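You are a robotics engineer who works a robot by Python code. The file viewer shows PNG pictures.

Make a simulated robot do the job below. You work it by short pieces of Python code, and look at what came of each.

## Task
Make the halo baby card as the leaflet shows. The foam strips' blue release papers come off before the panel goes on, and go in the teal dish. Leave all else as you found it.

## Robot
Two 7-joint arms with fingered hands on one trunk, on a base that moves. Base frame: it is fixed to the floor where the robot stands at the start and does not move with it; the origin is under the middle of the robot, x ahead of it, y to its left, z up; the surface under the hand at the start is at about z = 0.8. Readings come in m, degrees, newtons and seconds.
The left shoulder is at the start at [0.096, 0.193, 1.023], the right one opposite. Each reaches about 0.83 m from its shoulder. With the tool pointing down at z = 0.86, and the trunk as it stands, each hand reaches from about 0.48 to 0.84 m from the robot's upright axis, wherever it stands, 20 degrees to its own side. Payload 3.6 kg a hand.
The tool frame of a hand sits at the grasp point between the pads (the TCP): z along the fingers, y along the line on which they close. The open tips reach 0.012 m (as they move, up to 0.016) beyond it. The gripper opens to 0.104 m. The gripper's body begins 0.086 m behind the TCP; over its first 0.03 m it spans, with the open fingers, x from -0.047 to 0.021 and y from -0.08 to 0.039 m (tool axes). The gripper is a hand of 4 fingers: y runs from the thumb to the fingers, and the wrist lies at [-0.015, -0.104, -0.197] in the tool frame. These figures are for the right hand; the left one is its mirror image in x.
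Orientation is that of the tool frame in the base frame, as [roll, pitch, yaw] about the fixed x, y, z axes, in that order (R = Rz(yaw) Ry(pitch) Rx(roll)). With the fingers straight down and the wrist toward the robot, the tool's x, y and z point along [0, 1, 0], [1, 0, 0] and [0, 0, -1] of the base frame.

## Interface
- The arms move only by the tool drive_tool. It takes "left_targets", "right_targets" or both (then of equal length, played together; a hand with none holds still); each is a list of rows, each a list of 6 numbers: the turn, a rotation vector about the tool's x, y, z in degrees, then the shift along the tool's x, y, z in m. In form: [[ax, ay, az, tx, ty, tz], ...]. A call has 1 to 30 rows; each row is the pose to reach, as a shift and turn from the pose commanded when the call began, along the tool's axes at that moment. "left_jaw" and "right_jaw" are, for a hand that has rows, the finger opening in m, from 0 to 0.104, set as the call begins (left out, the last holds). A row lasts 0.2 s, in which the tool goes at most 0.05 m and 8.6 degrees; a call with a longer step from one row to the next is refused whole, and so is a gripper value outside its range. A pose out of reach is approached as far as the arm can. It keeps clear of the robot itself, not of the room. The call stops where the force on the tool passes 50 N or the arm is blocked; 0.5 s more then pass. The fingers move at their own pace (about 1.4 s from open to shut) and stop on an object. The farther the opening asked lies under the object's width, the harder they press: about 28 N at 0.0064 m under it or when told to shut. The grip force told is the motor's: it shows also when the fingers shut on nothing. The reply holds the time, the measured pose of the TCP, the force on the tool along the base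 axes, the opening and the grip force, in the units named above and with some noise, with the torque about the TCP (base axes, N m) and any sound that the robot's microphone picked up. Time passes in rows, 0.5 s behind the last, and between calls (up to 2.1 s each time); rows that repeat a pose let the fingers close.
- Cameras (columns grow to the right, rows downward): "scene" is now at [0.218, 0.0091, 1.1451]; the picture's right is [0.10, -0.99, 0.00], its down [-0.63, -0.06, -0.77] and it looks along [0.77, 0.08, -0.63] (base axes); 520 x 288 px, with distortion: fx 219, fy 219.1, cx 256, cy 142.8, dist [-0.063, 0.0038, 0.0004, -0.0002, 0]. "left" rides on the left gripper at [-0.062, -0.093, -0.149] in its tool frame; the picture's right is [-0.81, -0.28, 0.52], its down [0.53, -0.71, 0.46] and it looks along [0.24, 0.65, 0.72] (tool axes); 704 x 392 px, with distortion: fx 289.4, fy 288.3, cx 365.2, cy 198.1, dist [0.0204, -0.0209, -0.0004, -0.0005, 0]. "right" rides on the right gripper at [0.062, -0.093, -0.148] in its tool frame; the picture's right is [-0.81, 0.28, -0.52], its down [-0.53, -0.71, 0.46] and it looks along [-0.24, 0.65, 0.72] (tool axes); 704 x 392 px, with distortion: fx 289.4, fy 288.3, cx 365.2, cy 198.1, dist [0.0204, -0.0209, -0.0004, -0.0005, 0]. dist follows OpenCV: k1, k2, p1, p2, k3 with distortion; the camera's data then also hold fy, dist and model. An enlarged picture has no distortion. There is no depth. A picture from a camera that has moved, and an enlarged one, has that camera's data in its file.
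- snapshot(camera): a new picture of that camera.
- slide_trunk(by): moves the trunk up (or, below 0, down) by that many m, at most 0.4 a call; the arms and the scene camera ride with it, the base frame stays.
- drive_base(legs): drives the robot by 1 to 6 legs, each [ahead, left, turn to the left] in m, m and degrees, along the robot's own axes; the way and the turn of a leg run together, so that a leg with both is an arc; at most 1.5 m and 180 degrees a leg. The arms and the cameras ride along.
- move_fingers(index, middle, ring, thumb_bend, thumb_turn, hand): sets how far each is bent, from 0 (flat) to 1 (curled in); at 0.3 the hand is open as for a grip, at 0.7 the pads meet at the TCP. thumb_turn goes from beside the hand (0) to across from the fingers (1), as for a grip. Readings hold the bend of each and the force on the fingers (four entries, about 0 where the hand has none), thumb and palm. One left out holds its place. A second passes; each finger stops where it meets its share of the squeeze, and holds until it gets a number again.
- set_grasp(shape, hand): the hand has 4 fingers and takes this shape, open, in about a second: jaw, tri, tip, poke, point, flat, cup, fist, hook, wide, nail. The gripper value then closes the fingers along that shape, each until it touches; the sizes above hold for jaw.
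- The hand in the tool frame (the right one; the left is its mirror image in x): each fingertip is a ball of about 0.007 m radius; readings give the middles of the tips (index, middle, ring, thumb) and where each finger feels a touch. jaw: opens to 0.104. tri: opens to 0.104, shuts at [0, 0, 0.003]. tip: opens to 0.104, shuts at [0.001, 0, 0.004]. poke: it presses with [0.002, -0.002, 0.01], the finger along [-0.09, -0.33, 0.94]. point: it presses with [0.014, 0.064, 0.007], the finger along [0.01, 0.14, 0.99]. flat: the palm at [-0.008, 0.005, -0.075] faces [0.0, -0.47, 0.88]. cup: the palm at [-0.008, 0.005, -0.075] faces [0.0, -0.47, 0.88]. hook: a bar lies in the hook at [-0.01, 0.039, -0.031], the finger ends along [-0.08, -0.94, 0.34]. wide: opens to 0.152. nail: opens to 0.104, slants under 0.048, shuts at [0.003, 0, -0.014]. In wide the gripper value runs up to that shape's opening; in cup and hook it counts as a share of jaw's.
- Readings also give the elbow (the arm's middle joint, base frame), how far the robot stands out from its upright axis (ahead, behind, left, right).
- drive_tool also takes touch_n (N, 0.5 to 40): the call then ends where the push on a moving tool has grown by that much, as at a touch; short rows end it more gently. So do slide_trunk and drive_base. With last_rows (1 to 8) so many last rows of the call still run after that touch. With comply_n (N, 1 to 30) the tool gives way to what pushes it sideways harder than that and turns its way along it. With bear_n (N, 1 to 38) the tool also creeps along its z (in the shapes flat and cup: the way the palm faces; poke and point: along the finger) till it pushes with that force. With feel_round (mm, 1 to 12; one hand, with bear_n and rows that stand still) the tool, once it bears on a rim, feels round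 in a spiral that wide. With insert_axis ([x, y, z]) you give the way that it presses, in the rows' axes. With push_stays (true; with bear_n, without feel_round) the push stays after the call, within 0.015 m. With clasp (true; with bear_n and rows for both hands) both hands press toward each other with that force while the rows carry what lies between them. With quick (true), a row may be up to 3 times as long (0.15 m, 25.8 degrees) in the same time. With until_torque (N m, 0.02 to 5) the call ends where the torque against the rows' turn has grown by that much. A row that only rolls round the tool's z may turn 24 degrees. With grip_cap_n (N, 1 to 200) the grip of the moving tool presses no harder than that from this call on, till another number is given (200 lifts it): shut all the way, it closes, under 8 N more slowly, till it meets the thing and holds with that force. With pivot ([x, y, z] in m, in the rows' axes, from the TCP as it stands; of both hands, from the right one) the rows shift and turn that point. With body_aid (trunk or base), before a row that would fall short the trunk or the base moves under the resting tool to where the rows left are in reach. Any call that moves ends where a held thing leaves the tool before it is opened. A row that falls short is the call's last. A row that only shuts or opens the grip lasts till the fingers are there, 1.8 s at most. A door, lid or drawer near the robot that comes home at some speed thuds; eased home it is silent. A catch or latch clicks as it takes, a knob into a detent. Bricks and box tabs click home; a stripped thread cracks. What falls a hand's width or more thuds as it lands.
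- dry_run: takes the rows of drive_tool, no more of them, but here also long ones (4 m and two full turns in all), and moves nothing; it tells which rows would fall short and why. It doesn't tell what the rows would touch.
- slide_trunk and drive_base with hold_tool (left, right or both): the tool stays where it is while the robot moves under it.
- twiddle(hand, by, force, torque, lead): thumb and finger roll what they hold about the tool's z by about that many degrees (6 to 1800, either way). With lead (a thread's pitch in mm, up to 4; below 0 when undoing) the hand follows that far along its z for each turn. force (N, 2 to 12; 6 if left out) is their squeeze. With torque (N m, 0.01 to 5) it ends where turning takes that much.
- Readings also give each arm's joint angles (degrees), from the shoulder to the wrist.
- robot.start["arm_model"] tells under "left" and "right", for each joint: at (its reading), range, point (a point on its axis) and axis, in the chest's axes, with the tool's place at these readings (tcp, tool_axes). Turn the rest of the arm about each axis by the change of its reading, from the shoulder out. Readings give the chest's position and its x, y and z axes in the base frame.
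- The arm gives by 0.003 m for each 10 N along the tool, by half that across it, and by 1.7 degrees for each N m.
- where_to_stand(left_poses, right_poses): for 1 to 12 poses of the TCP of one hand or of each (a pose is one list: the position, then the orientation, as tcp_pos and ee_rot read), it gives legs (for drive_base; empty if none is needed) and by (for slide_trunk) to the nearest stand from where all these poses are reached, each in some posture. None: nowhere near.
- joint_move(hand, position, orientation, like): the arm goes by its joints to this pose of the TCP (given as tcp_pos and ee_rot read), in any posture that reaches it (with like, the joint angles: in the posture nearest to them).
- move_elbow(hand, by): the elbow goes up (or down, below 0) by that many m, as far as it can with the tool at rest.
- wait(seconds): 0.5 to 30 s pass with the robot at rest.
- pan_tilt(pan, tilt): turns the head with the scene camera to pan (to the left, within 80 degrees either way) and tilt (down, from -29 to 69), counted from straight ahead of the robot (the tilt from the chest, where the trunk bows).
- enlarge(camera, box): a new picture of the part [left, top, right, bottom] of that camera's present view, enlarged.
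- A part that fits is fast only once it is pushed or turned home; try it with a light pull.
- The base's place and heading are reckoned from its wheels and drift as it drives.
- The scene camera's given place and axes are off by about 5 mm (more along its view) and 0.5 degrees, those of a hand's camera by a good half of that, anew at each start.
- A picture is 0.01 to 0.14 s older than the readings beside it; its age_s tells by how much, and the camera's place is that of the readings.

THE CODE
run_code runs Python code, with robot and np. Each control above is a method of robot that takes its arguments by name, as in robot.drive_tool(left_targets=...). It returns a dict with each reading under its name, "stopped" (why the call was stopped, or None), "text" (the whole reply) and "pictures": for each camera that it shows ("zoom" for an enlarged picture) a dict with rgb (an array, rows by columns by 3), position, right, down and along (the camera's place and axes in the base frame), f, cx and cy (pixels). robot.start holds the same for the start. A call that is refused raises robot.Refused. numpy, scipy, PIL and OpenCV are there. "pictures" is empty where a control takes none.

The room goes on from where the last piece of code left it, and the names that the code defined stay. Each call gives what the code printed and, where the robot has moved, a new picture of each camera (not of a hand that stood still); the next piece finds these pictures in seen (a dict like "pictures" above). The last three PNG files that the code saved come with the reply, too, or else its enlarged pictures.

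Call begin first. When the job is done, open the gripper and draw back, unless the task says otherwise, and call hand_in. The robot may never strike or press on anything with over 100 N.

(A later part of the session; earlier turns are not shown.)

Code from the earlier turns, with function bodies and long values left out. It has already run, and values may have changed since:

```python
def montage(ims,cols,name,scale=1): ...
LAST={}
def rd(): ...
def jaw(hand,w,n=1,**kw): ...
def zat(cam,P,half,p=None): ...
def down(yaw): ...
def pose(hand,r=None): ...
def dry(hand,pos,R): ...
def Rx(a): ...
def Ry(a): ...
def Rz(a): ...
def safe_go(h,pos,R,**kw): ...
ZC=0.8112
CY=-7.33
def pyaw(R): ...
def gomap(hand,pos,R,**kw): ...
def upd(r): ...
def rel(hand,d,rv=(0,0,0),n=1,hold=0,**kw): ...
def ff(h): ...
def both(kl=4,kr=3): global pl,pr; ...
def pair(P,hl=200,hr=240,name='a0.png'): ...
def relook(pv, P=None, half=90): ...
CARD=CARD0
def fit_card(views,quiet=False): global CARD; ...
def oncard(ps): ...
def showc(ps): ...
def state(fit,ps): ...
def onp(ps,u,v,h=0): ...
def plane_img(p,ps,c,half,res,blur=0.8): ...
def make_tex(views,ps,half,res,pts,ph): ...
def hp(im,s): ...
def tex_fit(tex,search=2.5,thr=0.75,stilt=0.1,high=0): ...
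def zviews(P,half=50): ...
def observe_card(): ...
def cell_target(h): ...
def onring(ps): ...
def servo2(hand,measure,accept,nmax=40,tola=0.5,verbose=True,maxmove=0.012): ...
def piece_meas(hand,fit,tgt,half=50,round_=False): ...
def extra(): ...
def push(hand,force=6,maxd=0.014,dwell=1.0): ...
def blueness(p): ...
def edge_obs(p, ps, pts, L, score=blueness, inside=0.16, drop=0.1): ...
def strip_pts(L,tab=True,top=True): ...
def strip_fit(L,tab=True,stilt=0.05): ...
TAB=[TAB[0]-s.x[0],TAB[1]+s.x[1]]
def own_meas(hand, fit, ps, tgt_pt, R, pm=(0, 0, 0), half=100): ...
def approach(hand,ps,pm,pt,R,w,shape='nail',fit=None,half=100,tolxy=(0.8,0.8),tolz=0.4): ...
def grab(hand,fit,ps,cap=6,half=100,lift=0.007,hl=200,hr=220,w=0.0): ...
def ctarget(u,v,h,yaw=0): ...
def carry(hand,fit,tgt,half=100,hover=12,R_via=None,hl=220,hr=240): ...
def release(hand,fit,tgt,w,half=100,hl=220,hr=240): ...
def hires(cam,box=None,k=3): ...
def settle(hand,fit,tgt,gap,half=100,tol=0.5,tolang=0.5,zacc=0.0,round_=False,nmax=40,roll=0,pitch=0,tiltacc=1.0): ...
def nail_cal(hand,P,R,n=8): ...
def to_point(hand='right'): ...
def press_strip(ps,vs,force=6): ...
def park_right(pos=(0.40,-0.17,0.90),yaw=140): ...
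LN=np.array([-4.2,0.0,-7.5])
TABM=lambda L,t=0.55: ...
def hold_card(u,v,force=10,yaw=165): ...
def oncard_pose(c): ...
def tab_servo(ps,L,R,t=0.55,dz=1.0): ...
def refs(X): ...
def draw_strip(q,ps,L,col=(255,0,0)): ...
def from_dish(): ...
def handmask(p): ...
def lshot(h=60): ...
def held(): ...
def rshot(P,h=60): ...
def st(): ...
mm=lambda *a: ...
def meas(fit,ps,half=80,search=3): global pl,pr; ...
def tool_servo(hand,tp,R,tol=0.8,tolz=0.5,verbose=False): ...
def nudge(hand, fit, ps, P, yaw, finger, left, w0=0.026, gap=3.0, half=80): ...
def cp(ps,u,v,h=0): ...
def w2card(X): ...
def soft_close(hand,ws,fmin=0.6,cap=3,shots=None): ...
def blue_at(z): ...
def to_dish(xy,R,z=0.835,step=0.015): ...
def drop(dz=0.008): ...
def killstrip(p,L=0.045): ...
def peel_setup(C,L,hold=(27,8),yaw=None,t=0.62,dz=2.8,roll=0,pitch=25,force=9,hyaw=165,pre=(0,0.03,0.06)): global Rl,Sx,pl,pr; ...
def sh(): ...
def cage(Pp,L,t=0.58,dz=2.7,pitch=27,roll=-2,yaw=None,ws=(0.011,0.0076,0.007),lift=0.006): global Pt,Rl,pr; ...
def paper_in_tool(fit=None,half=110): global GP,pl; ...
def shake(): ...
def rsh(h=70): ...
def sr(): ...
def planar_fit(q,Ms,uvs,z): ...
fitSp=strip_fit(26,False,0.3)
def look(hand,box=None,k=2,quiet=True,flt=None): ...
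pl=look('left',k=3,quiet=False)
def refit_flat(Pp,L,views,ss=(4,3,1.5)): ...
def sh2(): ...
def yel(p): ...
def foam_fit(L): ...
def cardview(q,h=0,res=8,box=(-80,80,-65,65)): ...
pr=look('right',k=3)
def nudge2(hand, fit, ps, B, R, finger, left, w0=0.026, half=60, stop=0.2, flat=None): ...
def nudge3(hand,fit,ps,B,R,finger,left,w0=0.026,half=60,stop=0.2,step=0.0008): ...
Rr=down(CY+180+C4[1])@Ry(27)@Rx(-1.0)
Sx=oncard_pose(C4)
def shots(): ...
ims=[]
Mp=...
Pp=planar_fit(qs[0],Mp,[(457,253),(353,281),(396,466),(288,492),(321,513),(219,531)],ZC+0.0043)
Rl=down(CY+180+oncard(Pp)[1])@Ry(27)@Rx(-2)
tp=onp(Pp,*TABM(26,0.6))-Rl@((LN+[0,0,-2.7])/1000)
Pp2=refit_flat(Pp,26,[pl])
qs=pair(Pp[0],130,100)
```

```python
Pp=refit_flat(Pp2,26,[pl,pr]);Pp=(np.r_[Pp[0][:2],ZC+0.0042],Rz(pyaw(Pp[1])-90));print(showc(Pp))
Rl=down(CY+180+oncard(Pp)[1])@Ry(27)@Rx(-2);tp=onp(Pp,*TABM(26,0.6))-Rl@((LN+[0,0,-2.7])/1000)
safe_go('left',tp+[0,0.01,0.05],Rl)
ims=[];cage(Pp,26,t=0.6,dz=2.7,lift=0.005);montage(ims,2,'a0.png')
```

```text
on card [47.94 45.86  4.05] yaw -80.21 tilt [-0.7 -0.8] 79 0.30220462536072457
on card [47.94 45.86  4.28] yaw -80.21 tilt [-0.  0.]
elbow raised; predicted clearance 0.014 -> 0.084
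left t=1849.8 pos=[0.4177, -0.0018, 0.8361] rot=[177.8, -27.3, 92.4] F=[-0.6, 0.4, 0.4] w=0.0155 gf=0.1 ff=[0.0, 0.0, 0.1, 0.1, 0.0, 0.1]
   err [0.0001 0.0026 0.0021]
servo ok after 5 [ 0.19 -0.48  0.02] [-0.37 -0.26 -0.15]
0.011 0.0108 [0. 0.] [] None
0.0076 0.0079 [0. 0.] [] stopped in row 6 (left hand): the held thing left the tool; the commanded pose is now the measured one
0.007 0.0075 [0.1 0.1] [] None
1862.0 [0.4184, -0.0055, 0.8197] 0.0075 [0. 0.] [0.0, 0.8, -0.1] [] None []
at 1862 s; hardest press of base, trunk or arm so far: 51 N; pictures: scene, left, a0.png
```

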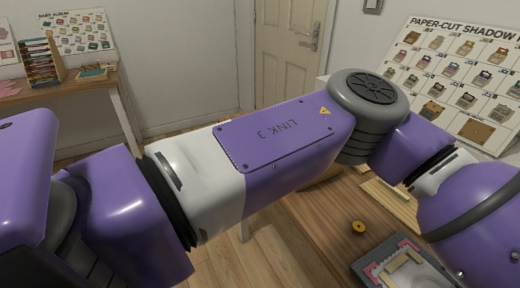

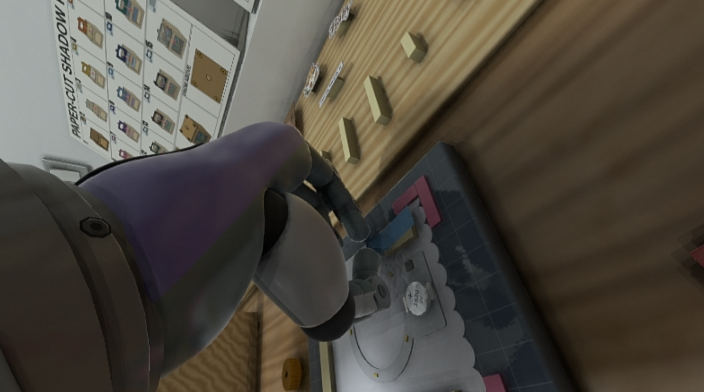

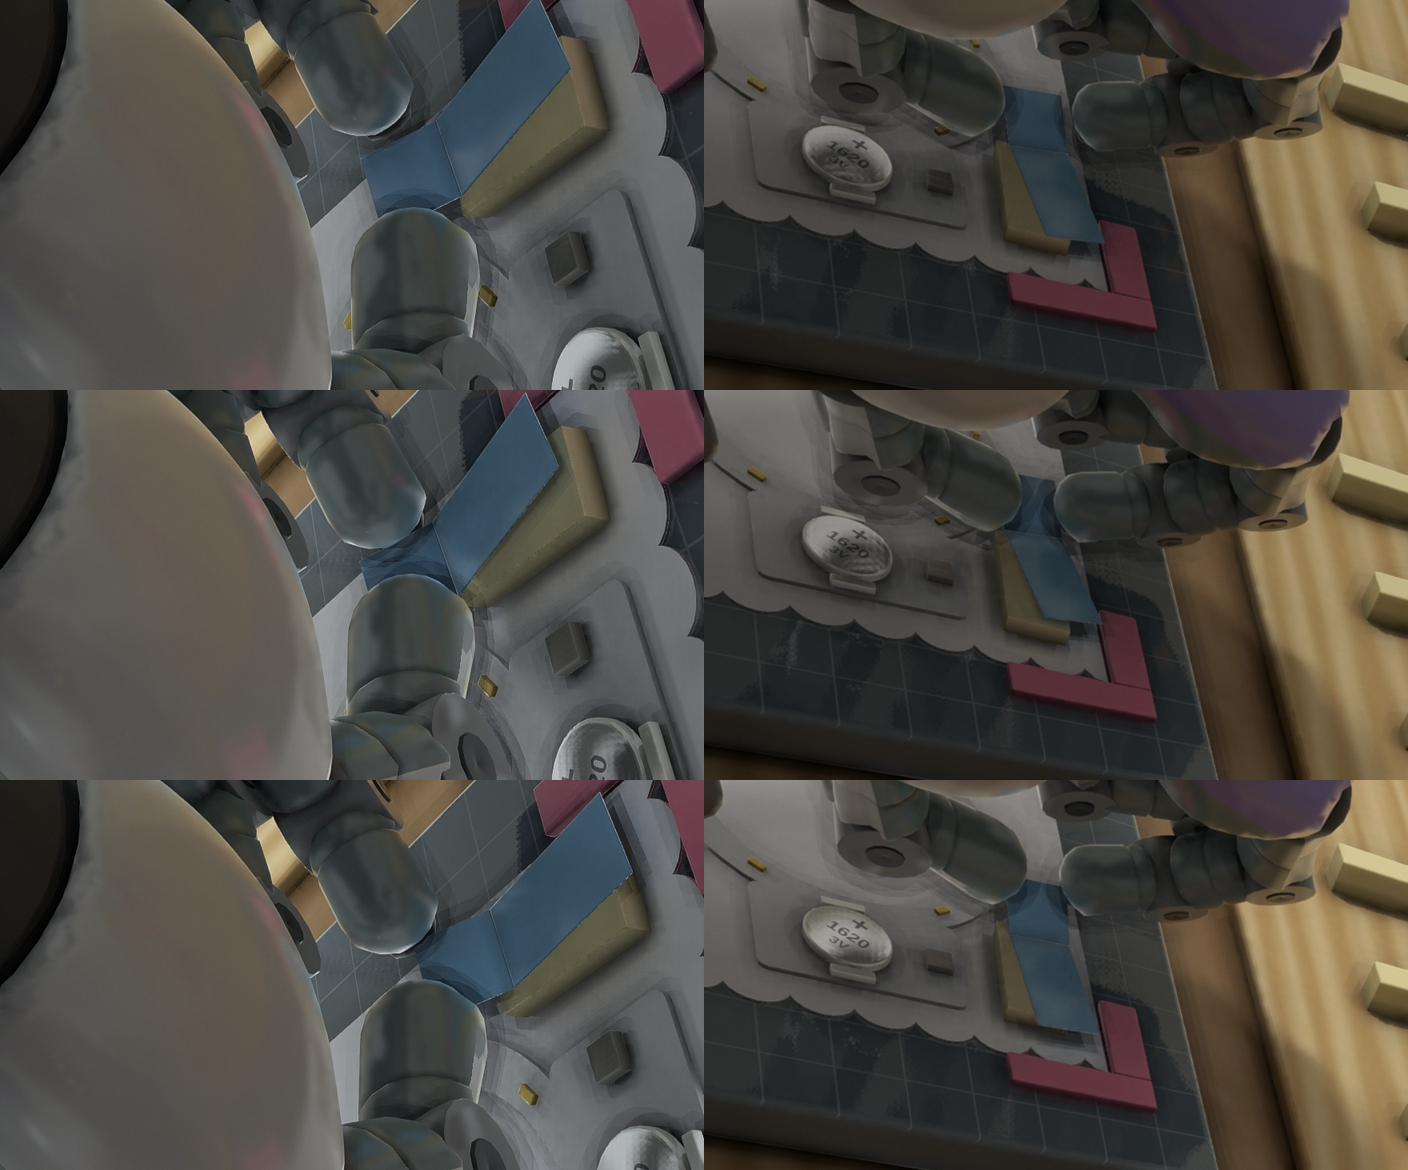

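```python
jaw('left',0.015,4);rel('left',[0,0,0.012],n=4)
both(3,3);fit_card([pl,pr]);qs=pair(Pp[0],170,90)
P0=ctarget(51.5,43.5,4.3,-84)
a=refit_flat(P0,26,[pl]);b=refit_flat(P0,26,[pr]);c=refit_flat(a,26,[pl,pr])
```

```text
card pos [0.3796 0.0225 0.8109] card [-0.42 -0.41] z-card -0.25 yaw-card 0.01 tilt [-0.1 -0. ] 15 0.14
on card [51.69 44.84  4.3 ] yaw -86.89 tilt [ 0. -0.] 44 0.23373139846685026
on card [51.86 45.04  4.3 ] yaw -87.02 tilt [ 0. -0.] 41 0.16150163860535705
on card [51.17 45.23  3.73] yaw -86.78 tilt [-0.5 -0.6] 85 0.3334270665951383
at 1864 s; hardest press of base, trunk or arm so far: 51 N; pictures: scene, left, a0.png
```

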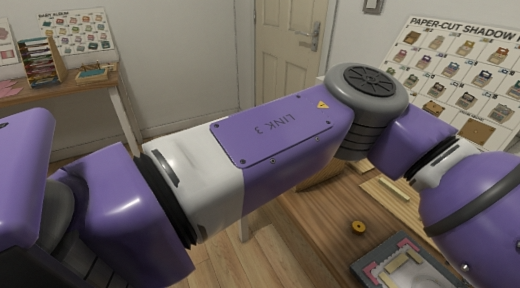

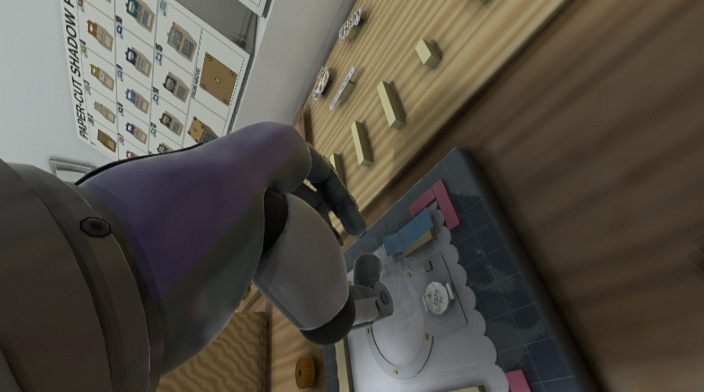

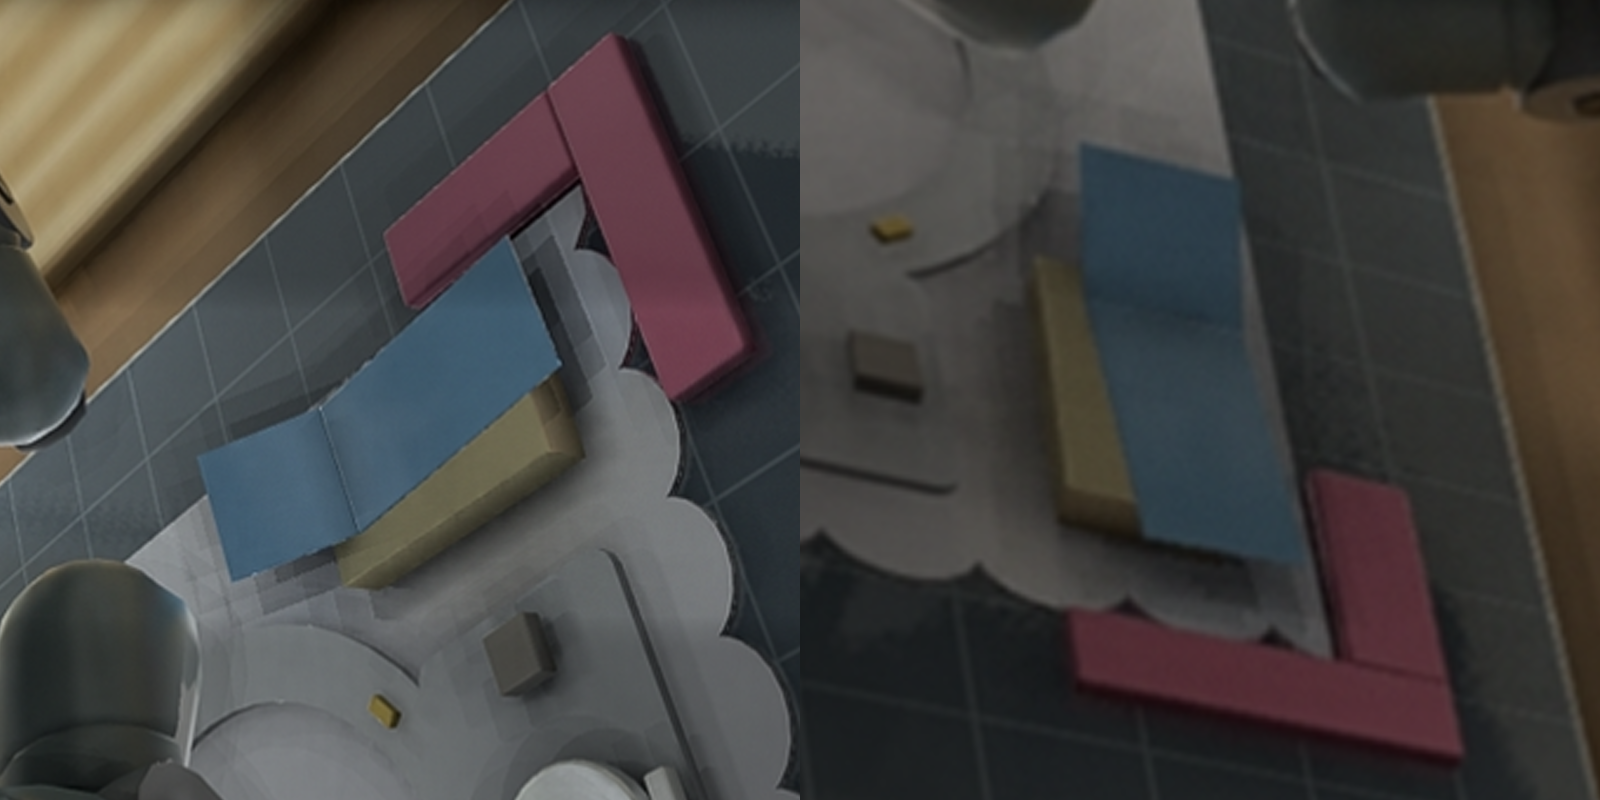

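```python
Pp=(np.r_[a[0][:2],ZC+0.0041],a[1])
Rl=down(CY+180+oncard(Pp)[1])@Ry(28)@Rx(-2);tp=onp(Pp,*TABM(26,0.66))-Rl@((LN+[0,0,-3.2])/1000)
gomap('left',tp+[0,0,0.012],Rl)
ok=tool_servo('left',tp,Rl,tol=0.5,tolz=0.25);st()
pr=look('right',k=3);Pt=onp(Pp,0,-17,3);ims=[]
def shots(): lshot(45);rshot(Pt,30)
shots();soft_close('left',[0.011,0.0092],fmin=0.3,shots=shots);montage(ims,2,'a0.png')
```

```text
left t=1865.3 pos=[0.4187, -0.0086, 0.8229] rot=[178.0, -28.1, 86.0] F=[0.2, -0.4, 0.1] w=0.0151 gf=0.0 ff=[0.0, 0.1, 0.0, 0.0, 0.1, 0.0]
   err [-0.0009 -0.0016 -0.0031]
servo ok after 2 [-0.27 -0.14 -0.11] [ 0.25 -0.    0.2 ]
1867.5 [0.4197, -0.0066, 0.8137] 0.0151 [0. 0.] [0.0, 1.1, 0.1] [] None []
0.011 0.0117 [0.  0.1] [] None
0.0092 0.0097 [0.  0.2] [] None
at 1870 s; hardest press of base, trunk or arm so far: 51 N; pictures: scene, left, a0.png
```

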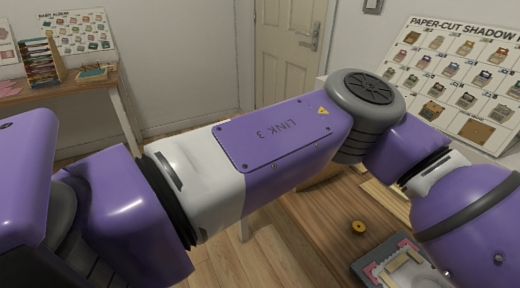

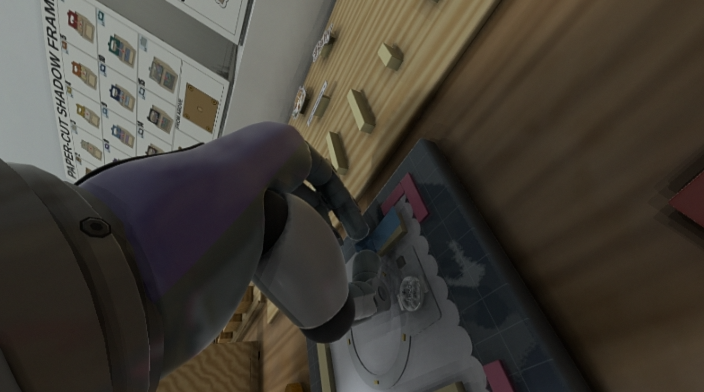

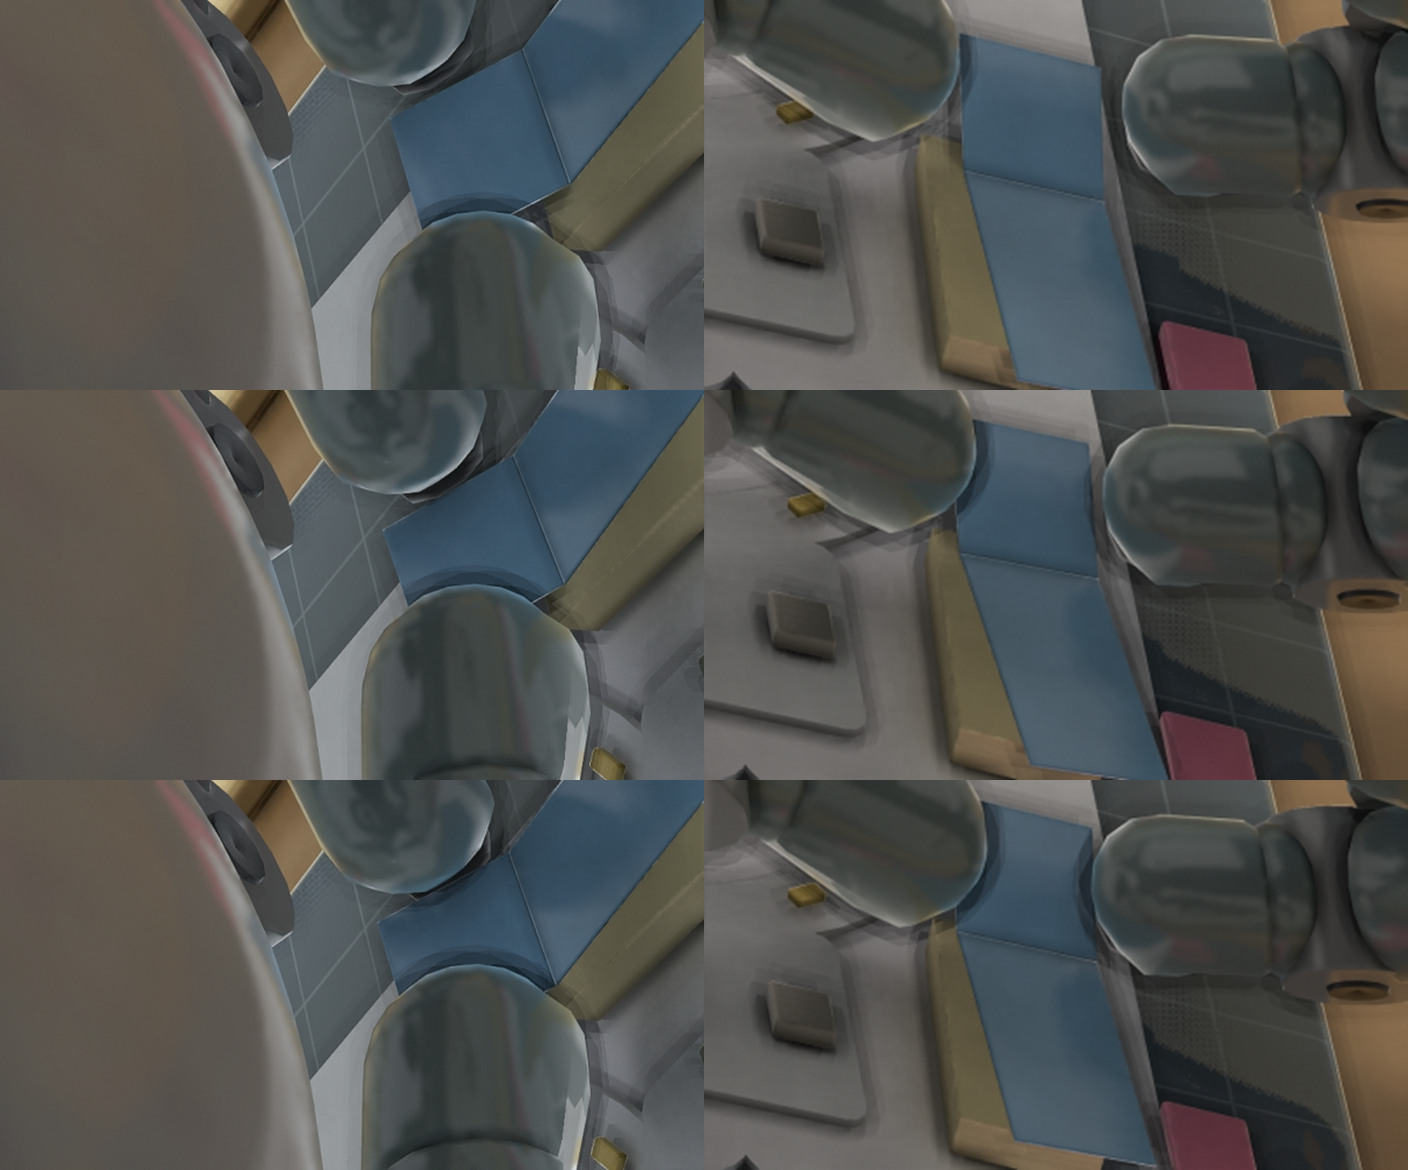

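```python
c,Rq=pose('left')
z=zat('left',c+Rq@np.array([-0.003,0.005,-0.010]),22);z2=relook(pr,onp(Pp,0,-19,4),20)
ims=[z,z2];montage(ims,2,'a0.png');print(LAST['left_fingertips'])
q=look('left',k=3);pl=q;p2=meas(fitSp,Pp,60);print(showc(p2))
Tm=onp(p2,*TABM(26,0.66));print((q['tcp'][1].T@(Tm-q['tcp'][0])*1000).round(1))
```

```text
[[-0.0031, 0.0116, -0.0145], [0.0077, -0.0037, -0.0467], [0.0249, -0.0077, -0.0543], [-0.0029, -0.0124, -0.0139]]
on card [48.97 45.    4.02] yaw -85.80 tilt [-0.7 -0.1]
[-2.1 -0.3 -9.4]
at 1870 s; hardest press of base, trunk or arm so far: 51 N; pictures: a0.png
```

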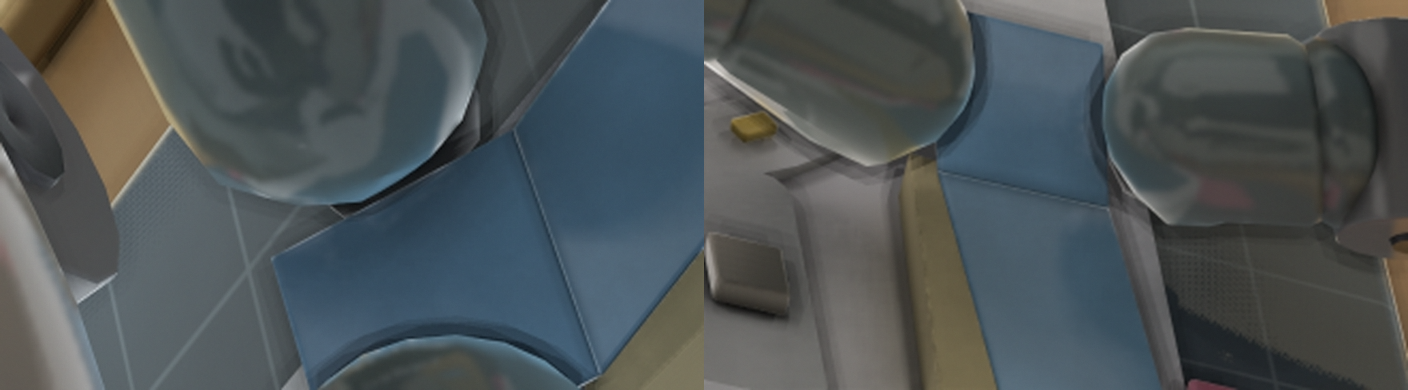

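```python
ims=[]
def shots(): lshot(60);rshot(Pt,40)
soft_close('left',[0.0076],fmin=0.3,shots=shots)
rel('left',[0,0,0.005],n=8,hold=2);st();shots();montage(ims,2,'a0.png')
```

```text
0.0076 0.0085 [0. 1.] [' [-, -, -, [-0.0081, -0.0081, -0.0081]]'] None
1873.8 [0.4199, -0.0062, 0.8187] 0.0082 [0. 0.] [-0.7, -0.7, 0.9] [] None []
at 1874 s; hardest press of base, trunk or arm so far: 51 N; pictures: scene, left, a0.png
```

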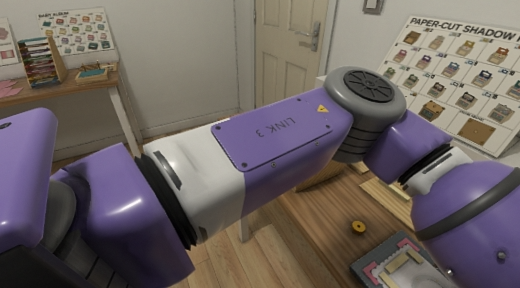

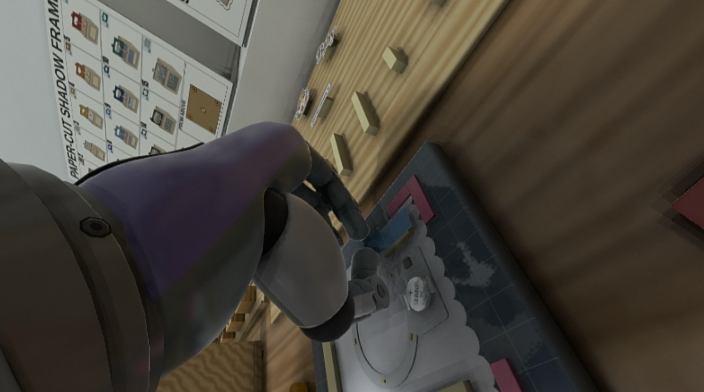

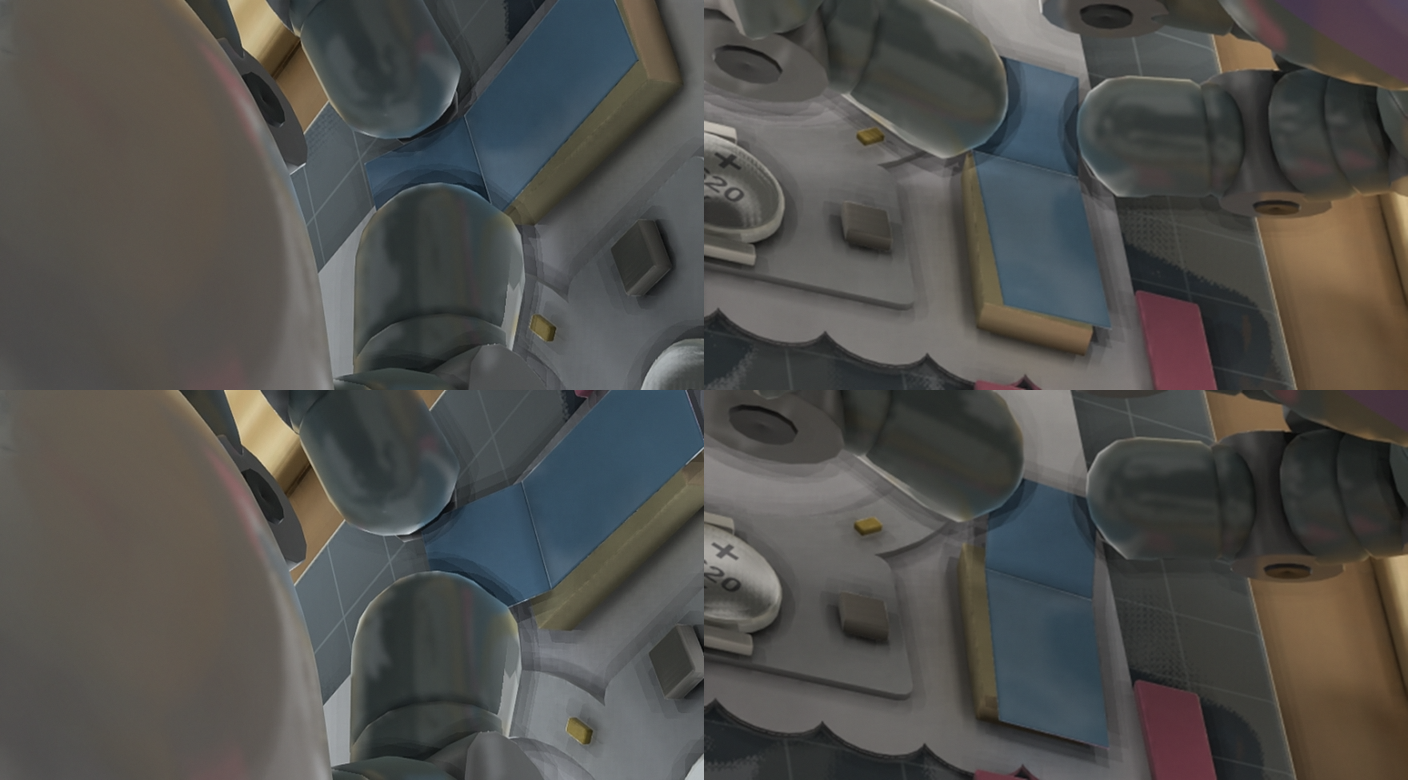

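```python
jaw('left',0.015,4);rel('left',[0,0,0.012],n=4)
both(3,3);fit_card([pl,pr]);qs=pair(Pp[0],170,90)
P0=ctarget(54,43,4.2,-90)
a=refit_flat(P0,26,[pl]);b=refit_flat(P0,26,[pr]);c=refit_flat(a,26,[pl,pr])
```

```text
card pos [0.3802 0.0222 0.811 ] card [-0.16  0.18] z-card -0.16 yaw-card 0.19 tilt [-0.  -0.1] 16 0.28
on card [52.38 42.4   4.2 ] yaw -93.28 tilt [ 0. -0.] 43 0.16366887296042854
on card [52.58 42.58  4.2 ] yaw -93.62 tilt [ 0. -0.] 39 0.10189188193660675
on card [52.01 42.74  3.79] yaw -93.35 tilt [-0.3 -0.6] 84 0.28962559191534687
at 1876 s; hardest press of base, trunk or arm so far: 51 N; pictures: scene, left, a0.png
```

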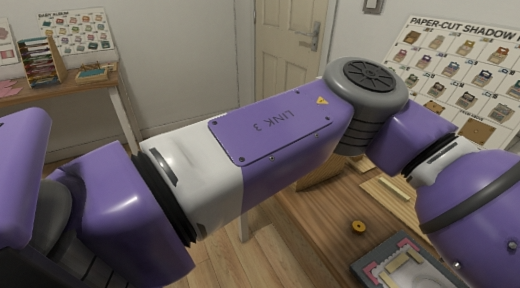

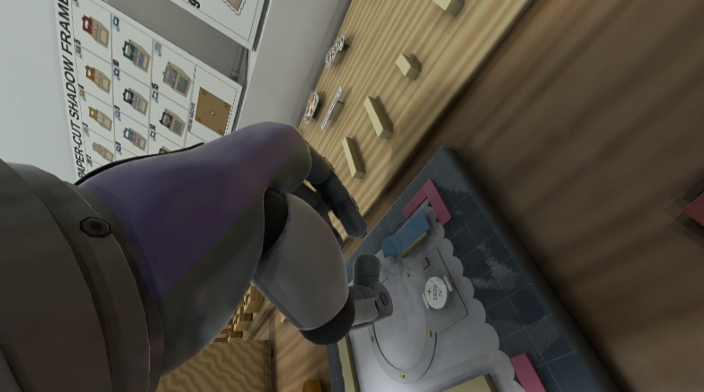

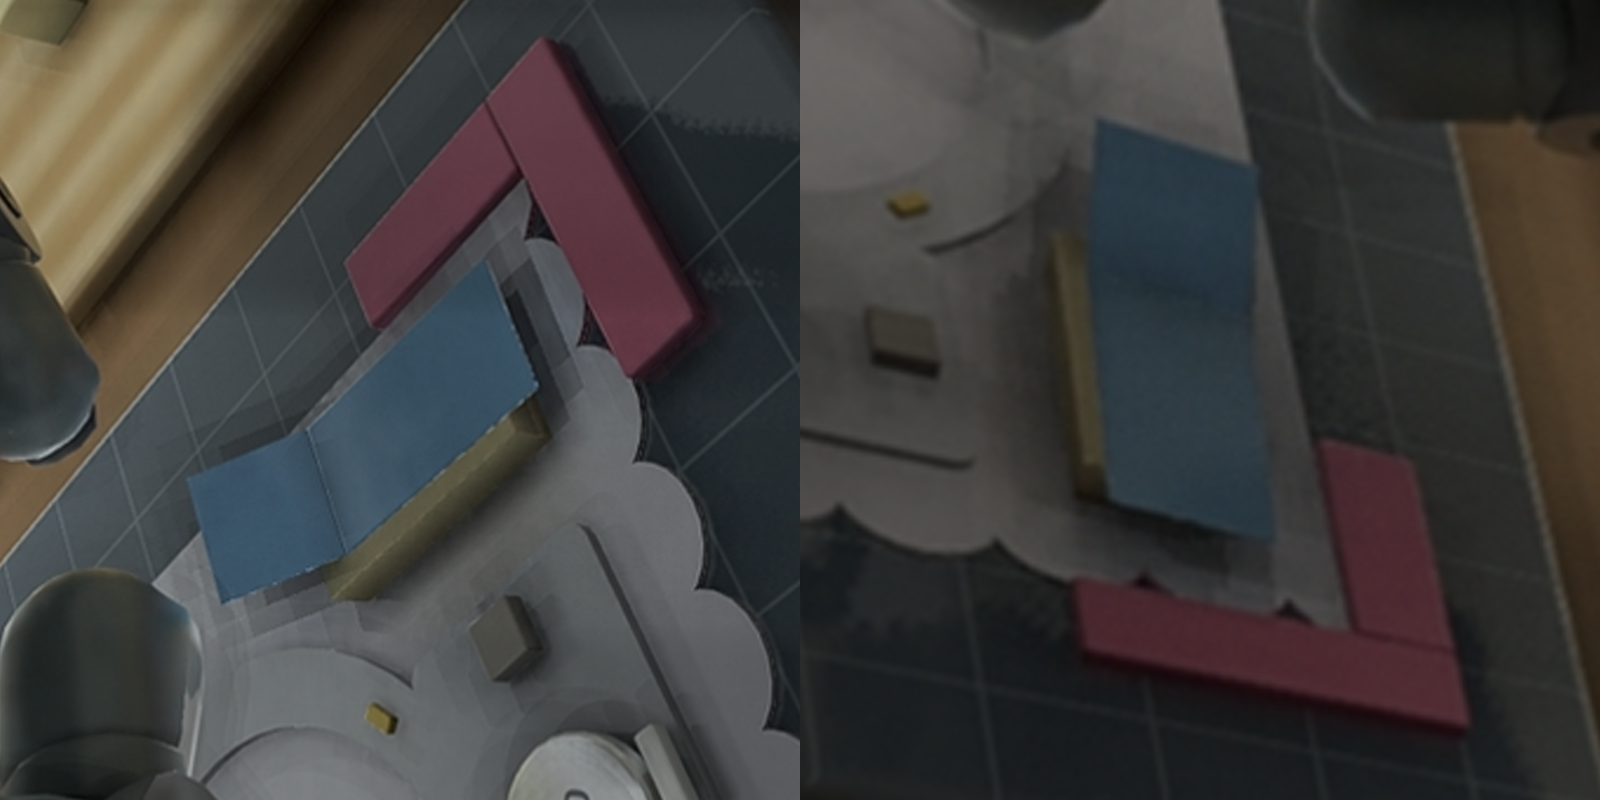

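```python
Pp=(np.r_[a[0][:2],ZC+0.0041],a[1])
jaw('left',0.019,3)
Rl=down(CY+180-88.5)@Ry(28)@Rx(-2);T_=onp(Pp,*TABM(26,0.72));tc=CARD[1].T@(T_-CARD[0])*1000;print(tc)
tp=onp(CARD,tc[0],41.0,tc[2])-Rl@((LN+[0,0,-3.0])/1000)
gomap('left',tp+[0,0,0.012],Rl)
ok=tool_servo('left',tp,Rl,tol=0.5,tolz=0.25);st()
pr=look('right',k=3);Pt=onp(Pp,0,-17,3);ims=[]
def shots(): lshot(50);rshot(Pt,35)
shots();soft_close('left',[0.0145,0.011],fmin=0.3);shots();soft_close('left',[0.0076],fmin=0.3);shots();montage(ims,2,'a0.png')
pl=look('left',k=3);p2=meas(fitSp,Pp,60);print(showc(p2));Tm=onp(p2,*TABM(26,0.66));print((pl['tcp'][1].T@(Tm-pl['tcp'][0])*1000).round(1))
```

```text
[31.9444 43.5619  8.9623]
servo ok after 6 [ 0.03  0.29 -0.08] [ 0.16 -0.11 -0.24]
1882.9 [0.4184, -0.007, 0.8148] 0.0176 [0.1 0.1] [-0.3, -0.3, -0.3] [] None []
0.0145 0.0153 [0.  0.1] [] None
0.011 0.0112 [0. 0.] [] None
0.0076 0.0066 [1.5 0.1] [' [[-0.0018, 0.0065, -0.0073], -, -, -]'] None
on card [49.83 42.08  3.8 ] yaw -84.19 tilt [ 1.2 -1. ]
[-2.8 -1.  -8.9]
at 1888 s; hardest press of base, trunk or arm so far: 51 N; pictures: scene, left, a0.png
```

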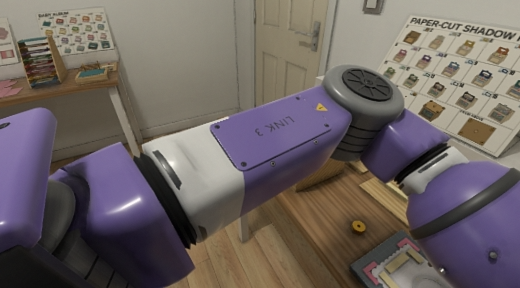

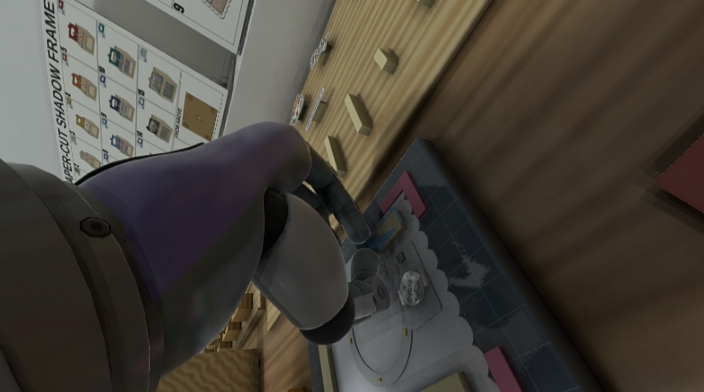

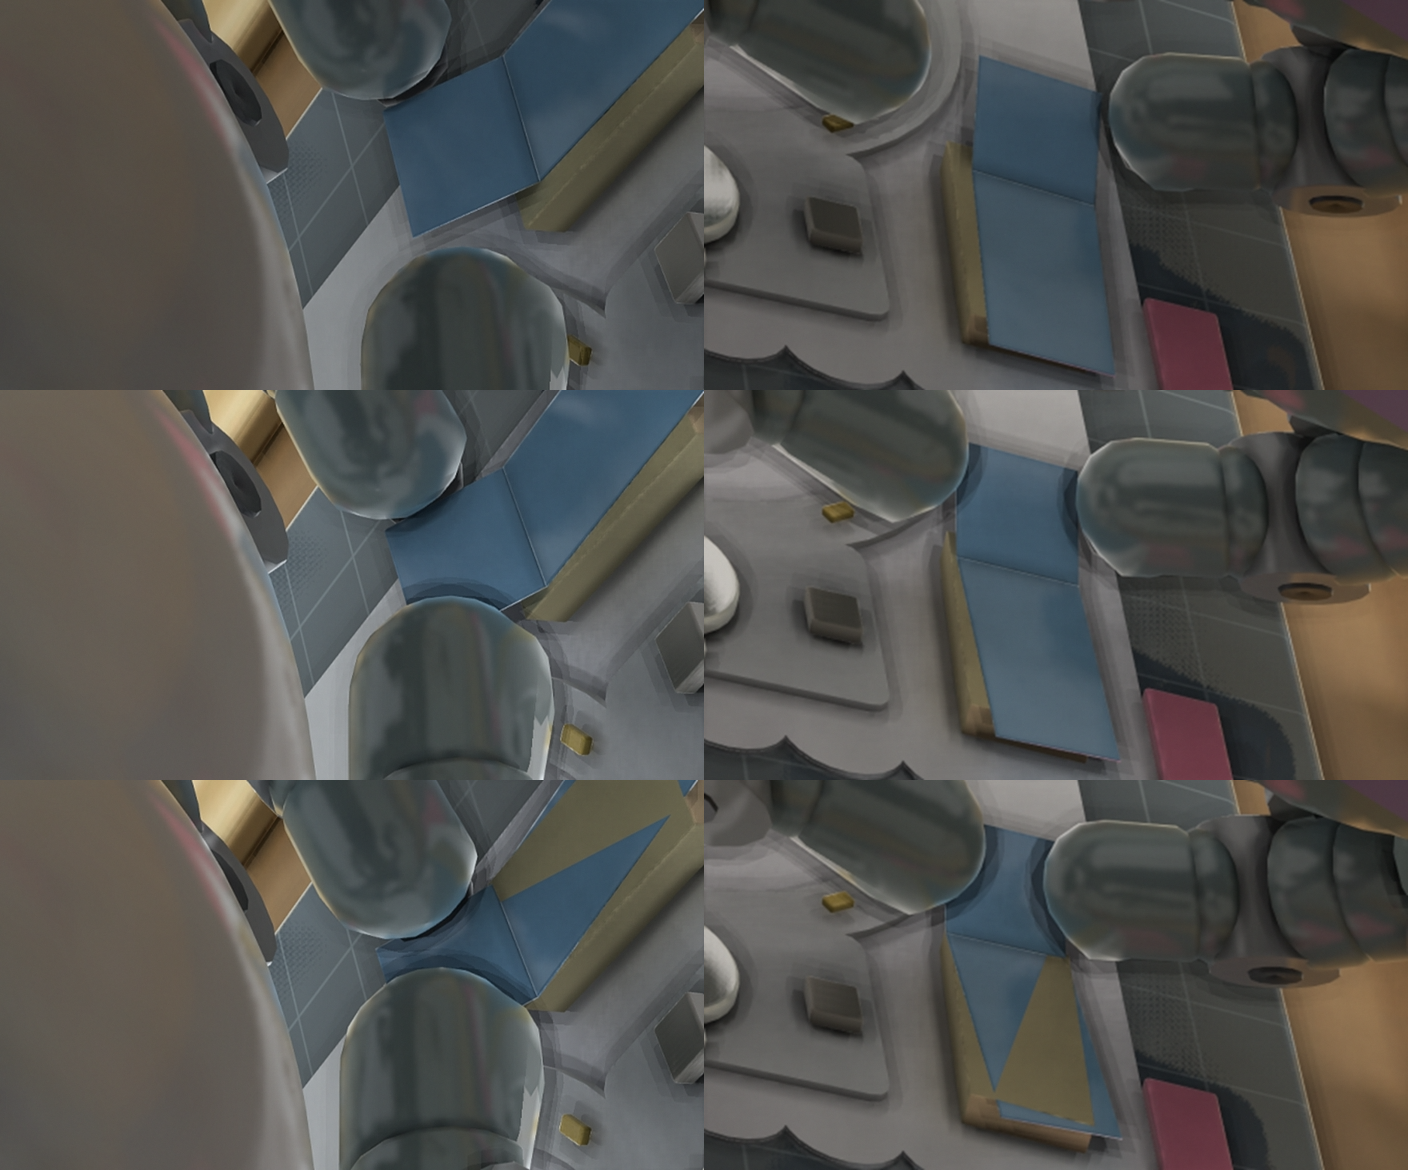

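```python
jaw('left',0.016,4);rel('left',[0,0,0.012],n=4)
both(3,3);fit_card([pl,pr]);qs=pair(Pp[0],170,90)
P0=ctarget(50,42,4.2,-85)
a=refit_flat(P0,26,[pl]);b=refit_flat(P0,26,[pr]);c=refit_flat(a,26,[pl,pr])
```

```text
card pos [0.3803 0.0222 0.811 ] card [-0.17  0.27] z-card -0.20 yaw-card 0.14 tilt [-0.  -0.1] 19 0.23
on card [49.95 41.57  4.2 ] yaw -85.17 tilt [ 0. -0.] 38 0.11285602245661794
on card [50.11 41.68  4.2 ] yaw -85.90 tilt [ 0. -0.] 38 0.10079569761192303
on card [49.78 41.75  3.99] yaw -85.42 tilt [-0.2 -0.5] 77 0.25975565869667916
at 1890 s; hardest press of base, trunk or arm so far: 51 N; pictures: scene, left, a0.png
```

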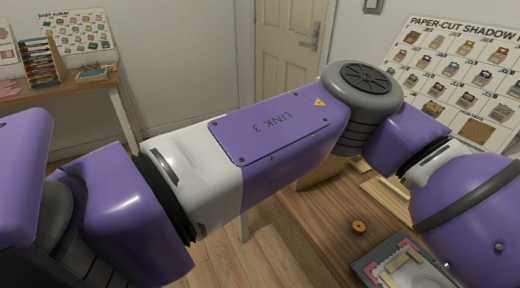

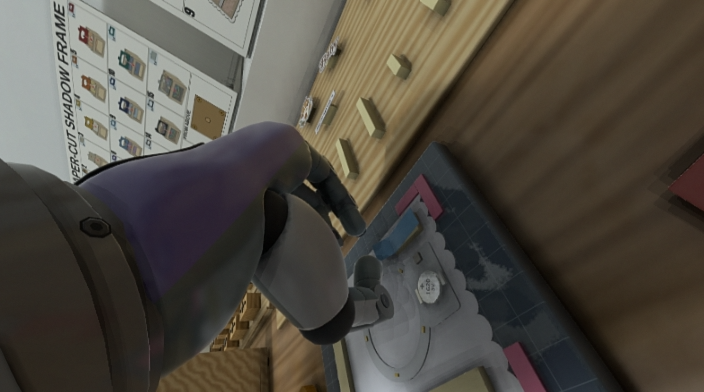

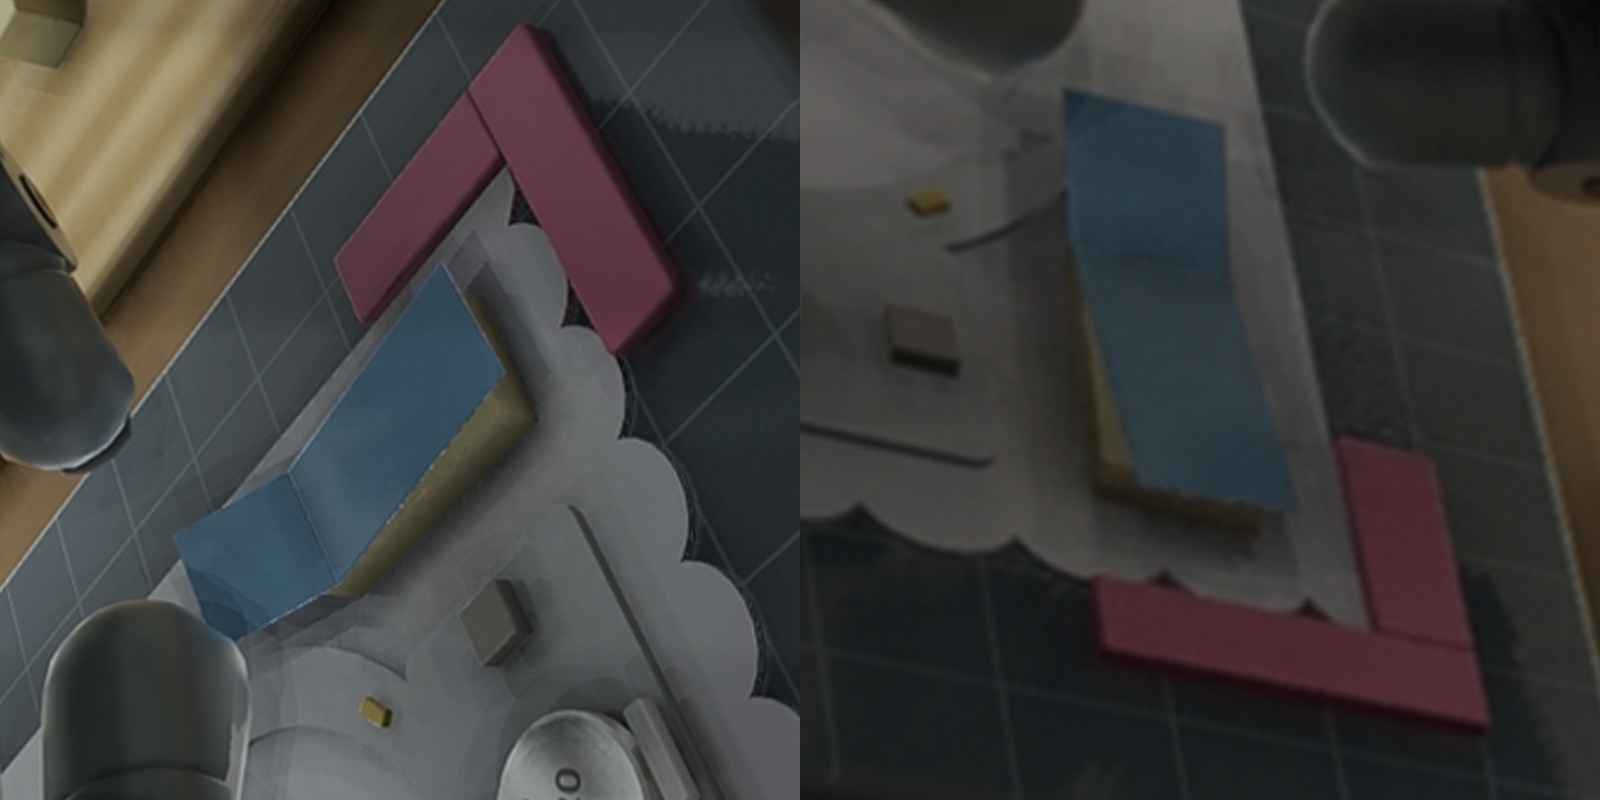

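```python
Pp=(np.r_[a[0][:2],ZC+0.0041],a[1])
Rl=down(CY+180-85.3)@Ry(29)@Rx(0);tp=onp(Pp,*TABM(26,0.58))-Rl@((LN+[0,-0.3,-3.2])/1000)
gomap('left',tp+[0,0,0.012],Rl)
ok=tool_servo('left',tp,Rl,tol=0.45,tolz=0.25);st()
pr=look('right',k=3);Pt=onp(Pp,0,-17,3);ims=[]
def tabpos():
    global pl
    pl=look('left',k=3);p2=meas(fitSp,Pp,60);Tm=onp(p2,*TABM(26,0.58));print('   ',showc(p2),(pl['tcp'][1].T@(Tm-pl['tcp'][0])*1000).round(1));return p2
def shots():
    c,Rq=pose('left');ims.append(zat('left',c+Rq@np.array([-0.004,0.002,-0.010]),36));rshot(Pt,28);tabpos()
shots();soft_close('left',[0.0105,0.009],fmin=0.3,shots=shots);montage(ims,2,'a0.png')
```

```text
localize: only 3 matches
servo ok after 4 [-0.08 -0.33  0.08] [-0.25  0.13 -0.2 ]
1895.1 [0.4165, -0.0055, 0.8126] 0.0161 [0.1 0. ] [-0.8, 0.7, 0.6] [] None []
    on card [49.98 41.68  4.12] yaw -85.33 tilt [-0.5 -0.3] [ -4.5   0.  -10.4]
0.0105 0.0111 [0. 0.] [] None
    on card [49.89 41.6   4.06] yaw -84.53 tilt [-0.6 -0.2] [ -4.6  -0.3 -10.2]
0.009 0.0085 [0.1 0.1] [] None
    on card [49.4  39.46  5.77] yaw -90.08 tilt [-0.8  7.5] [-4.3 -0.5 -9. ]
at 1899 s; hardest press of base, trunk or arm so far: 51 N; pictures: scene, left, a0.png
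```

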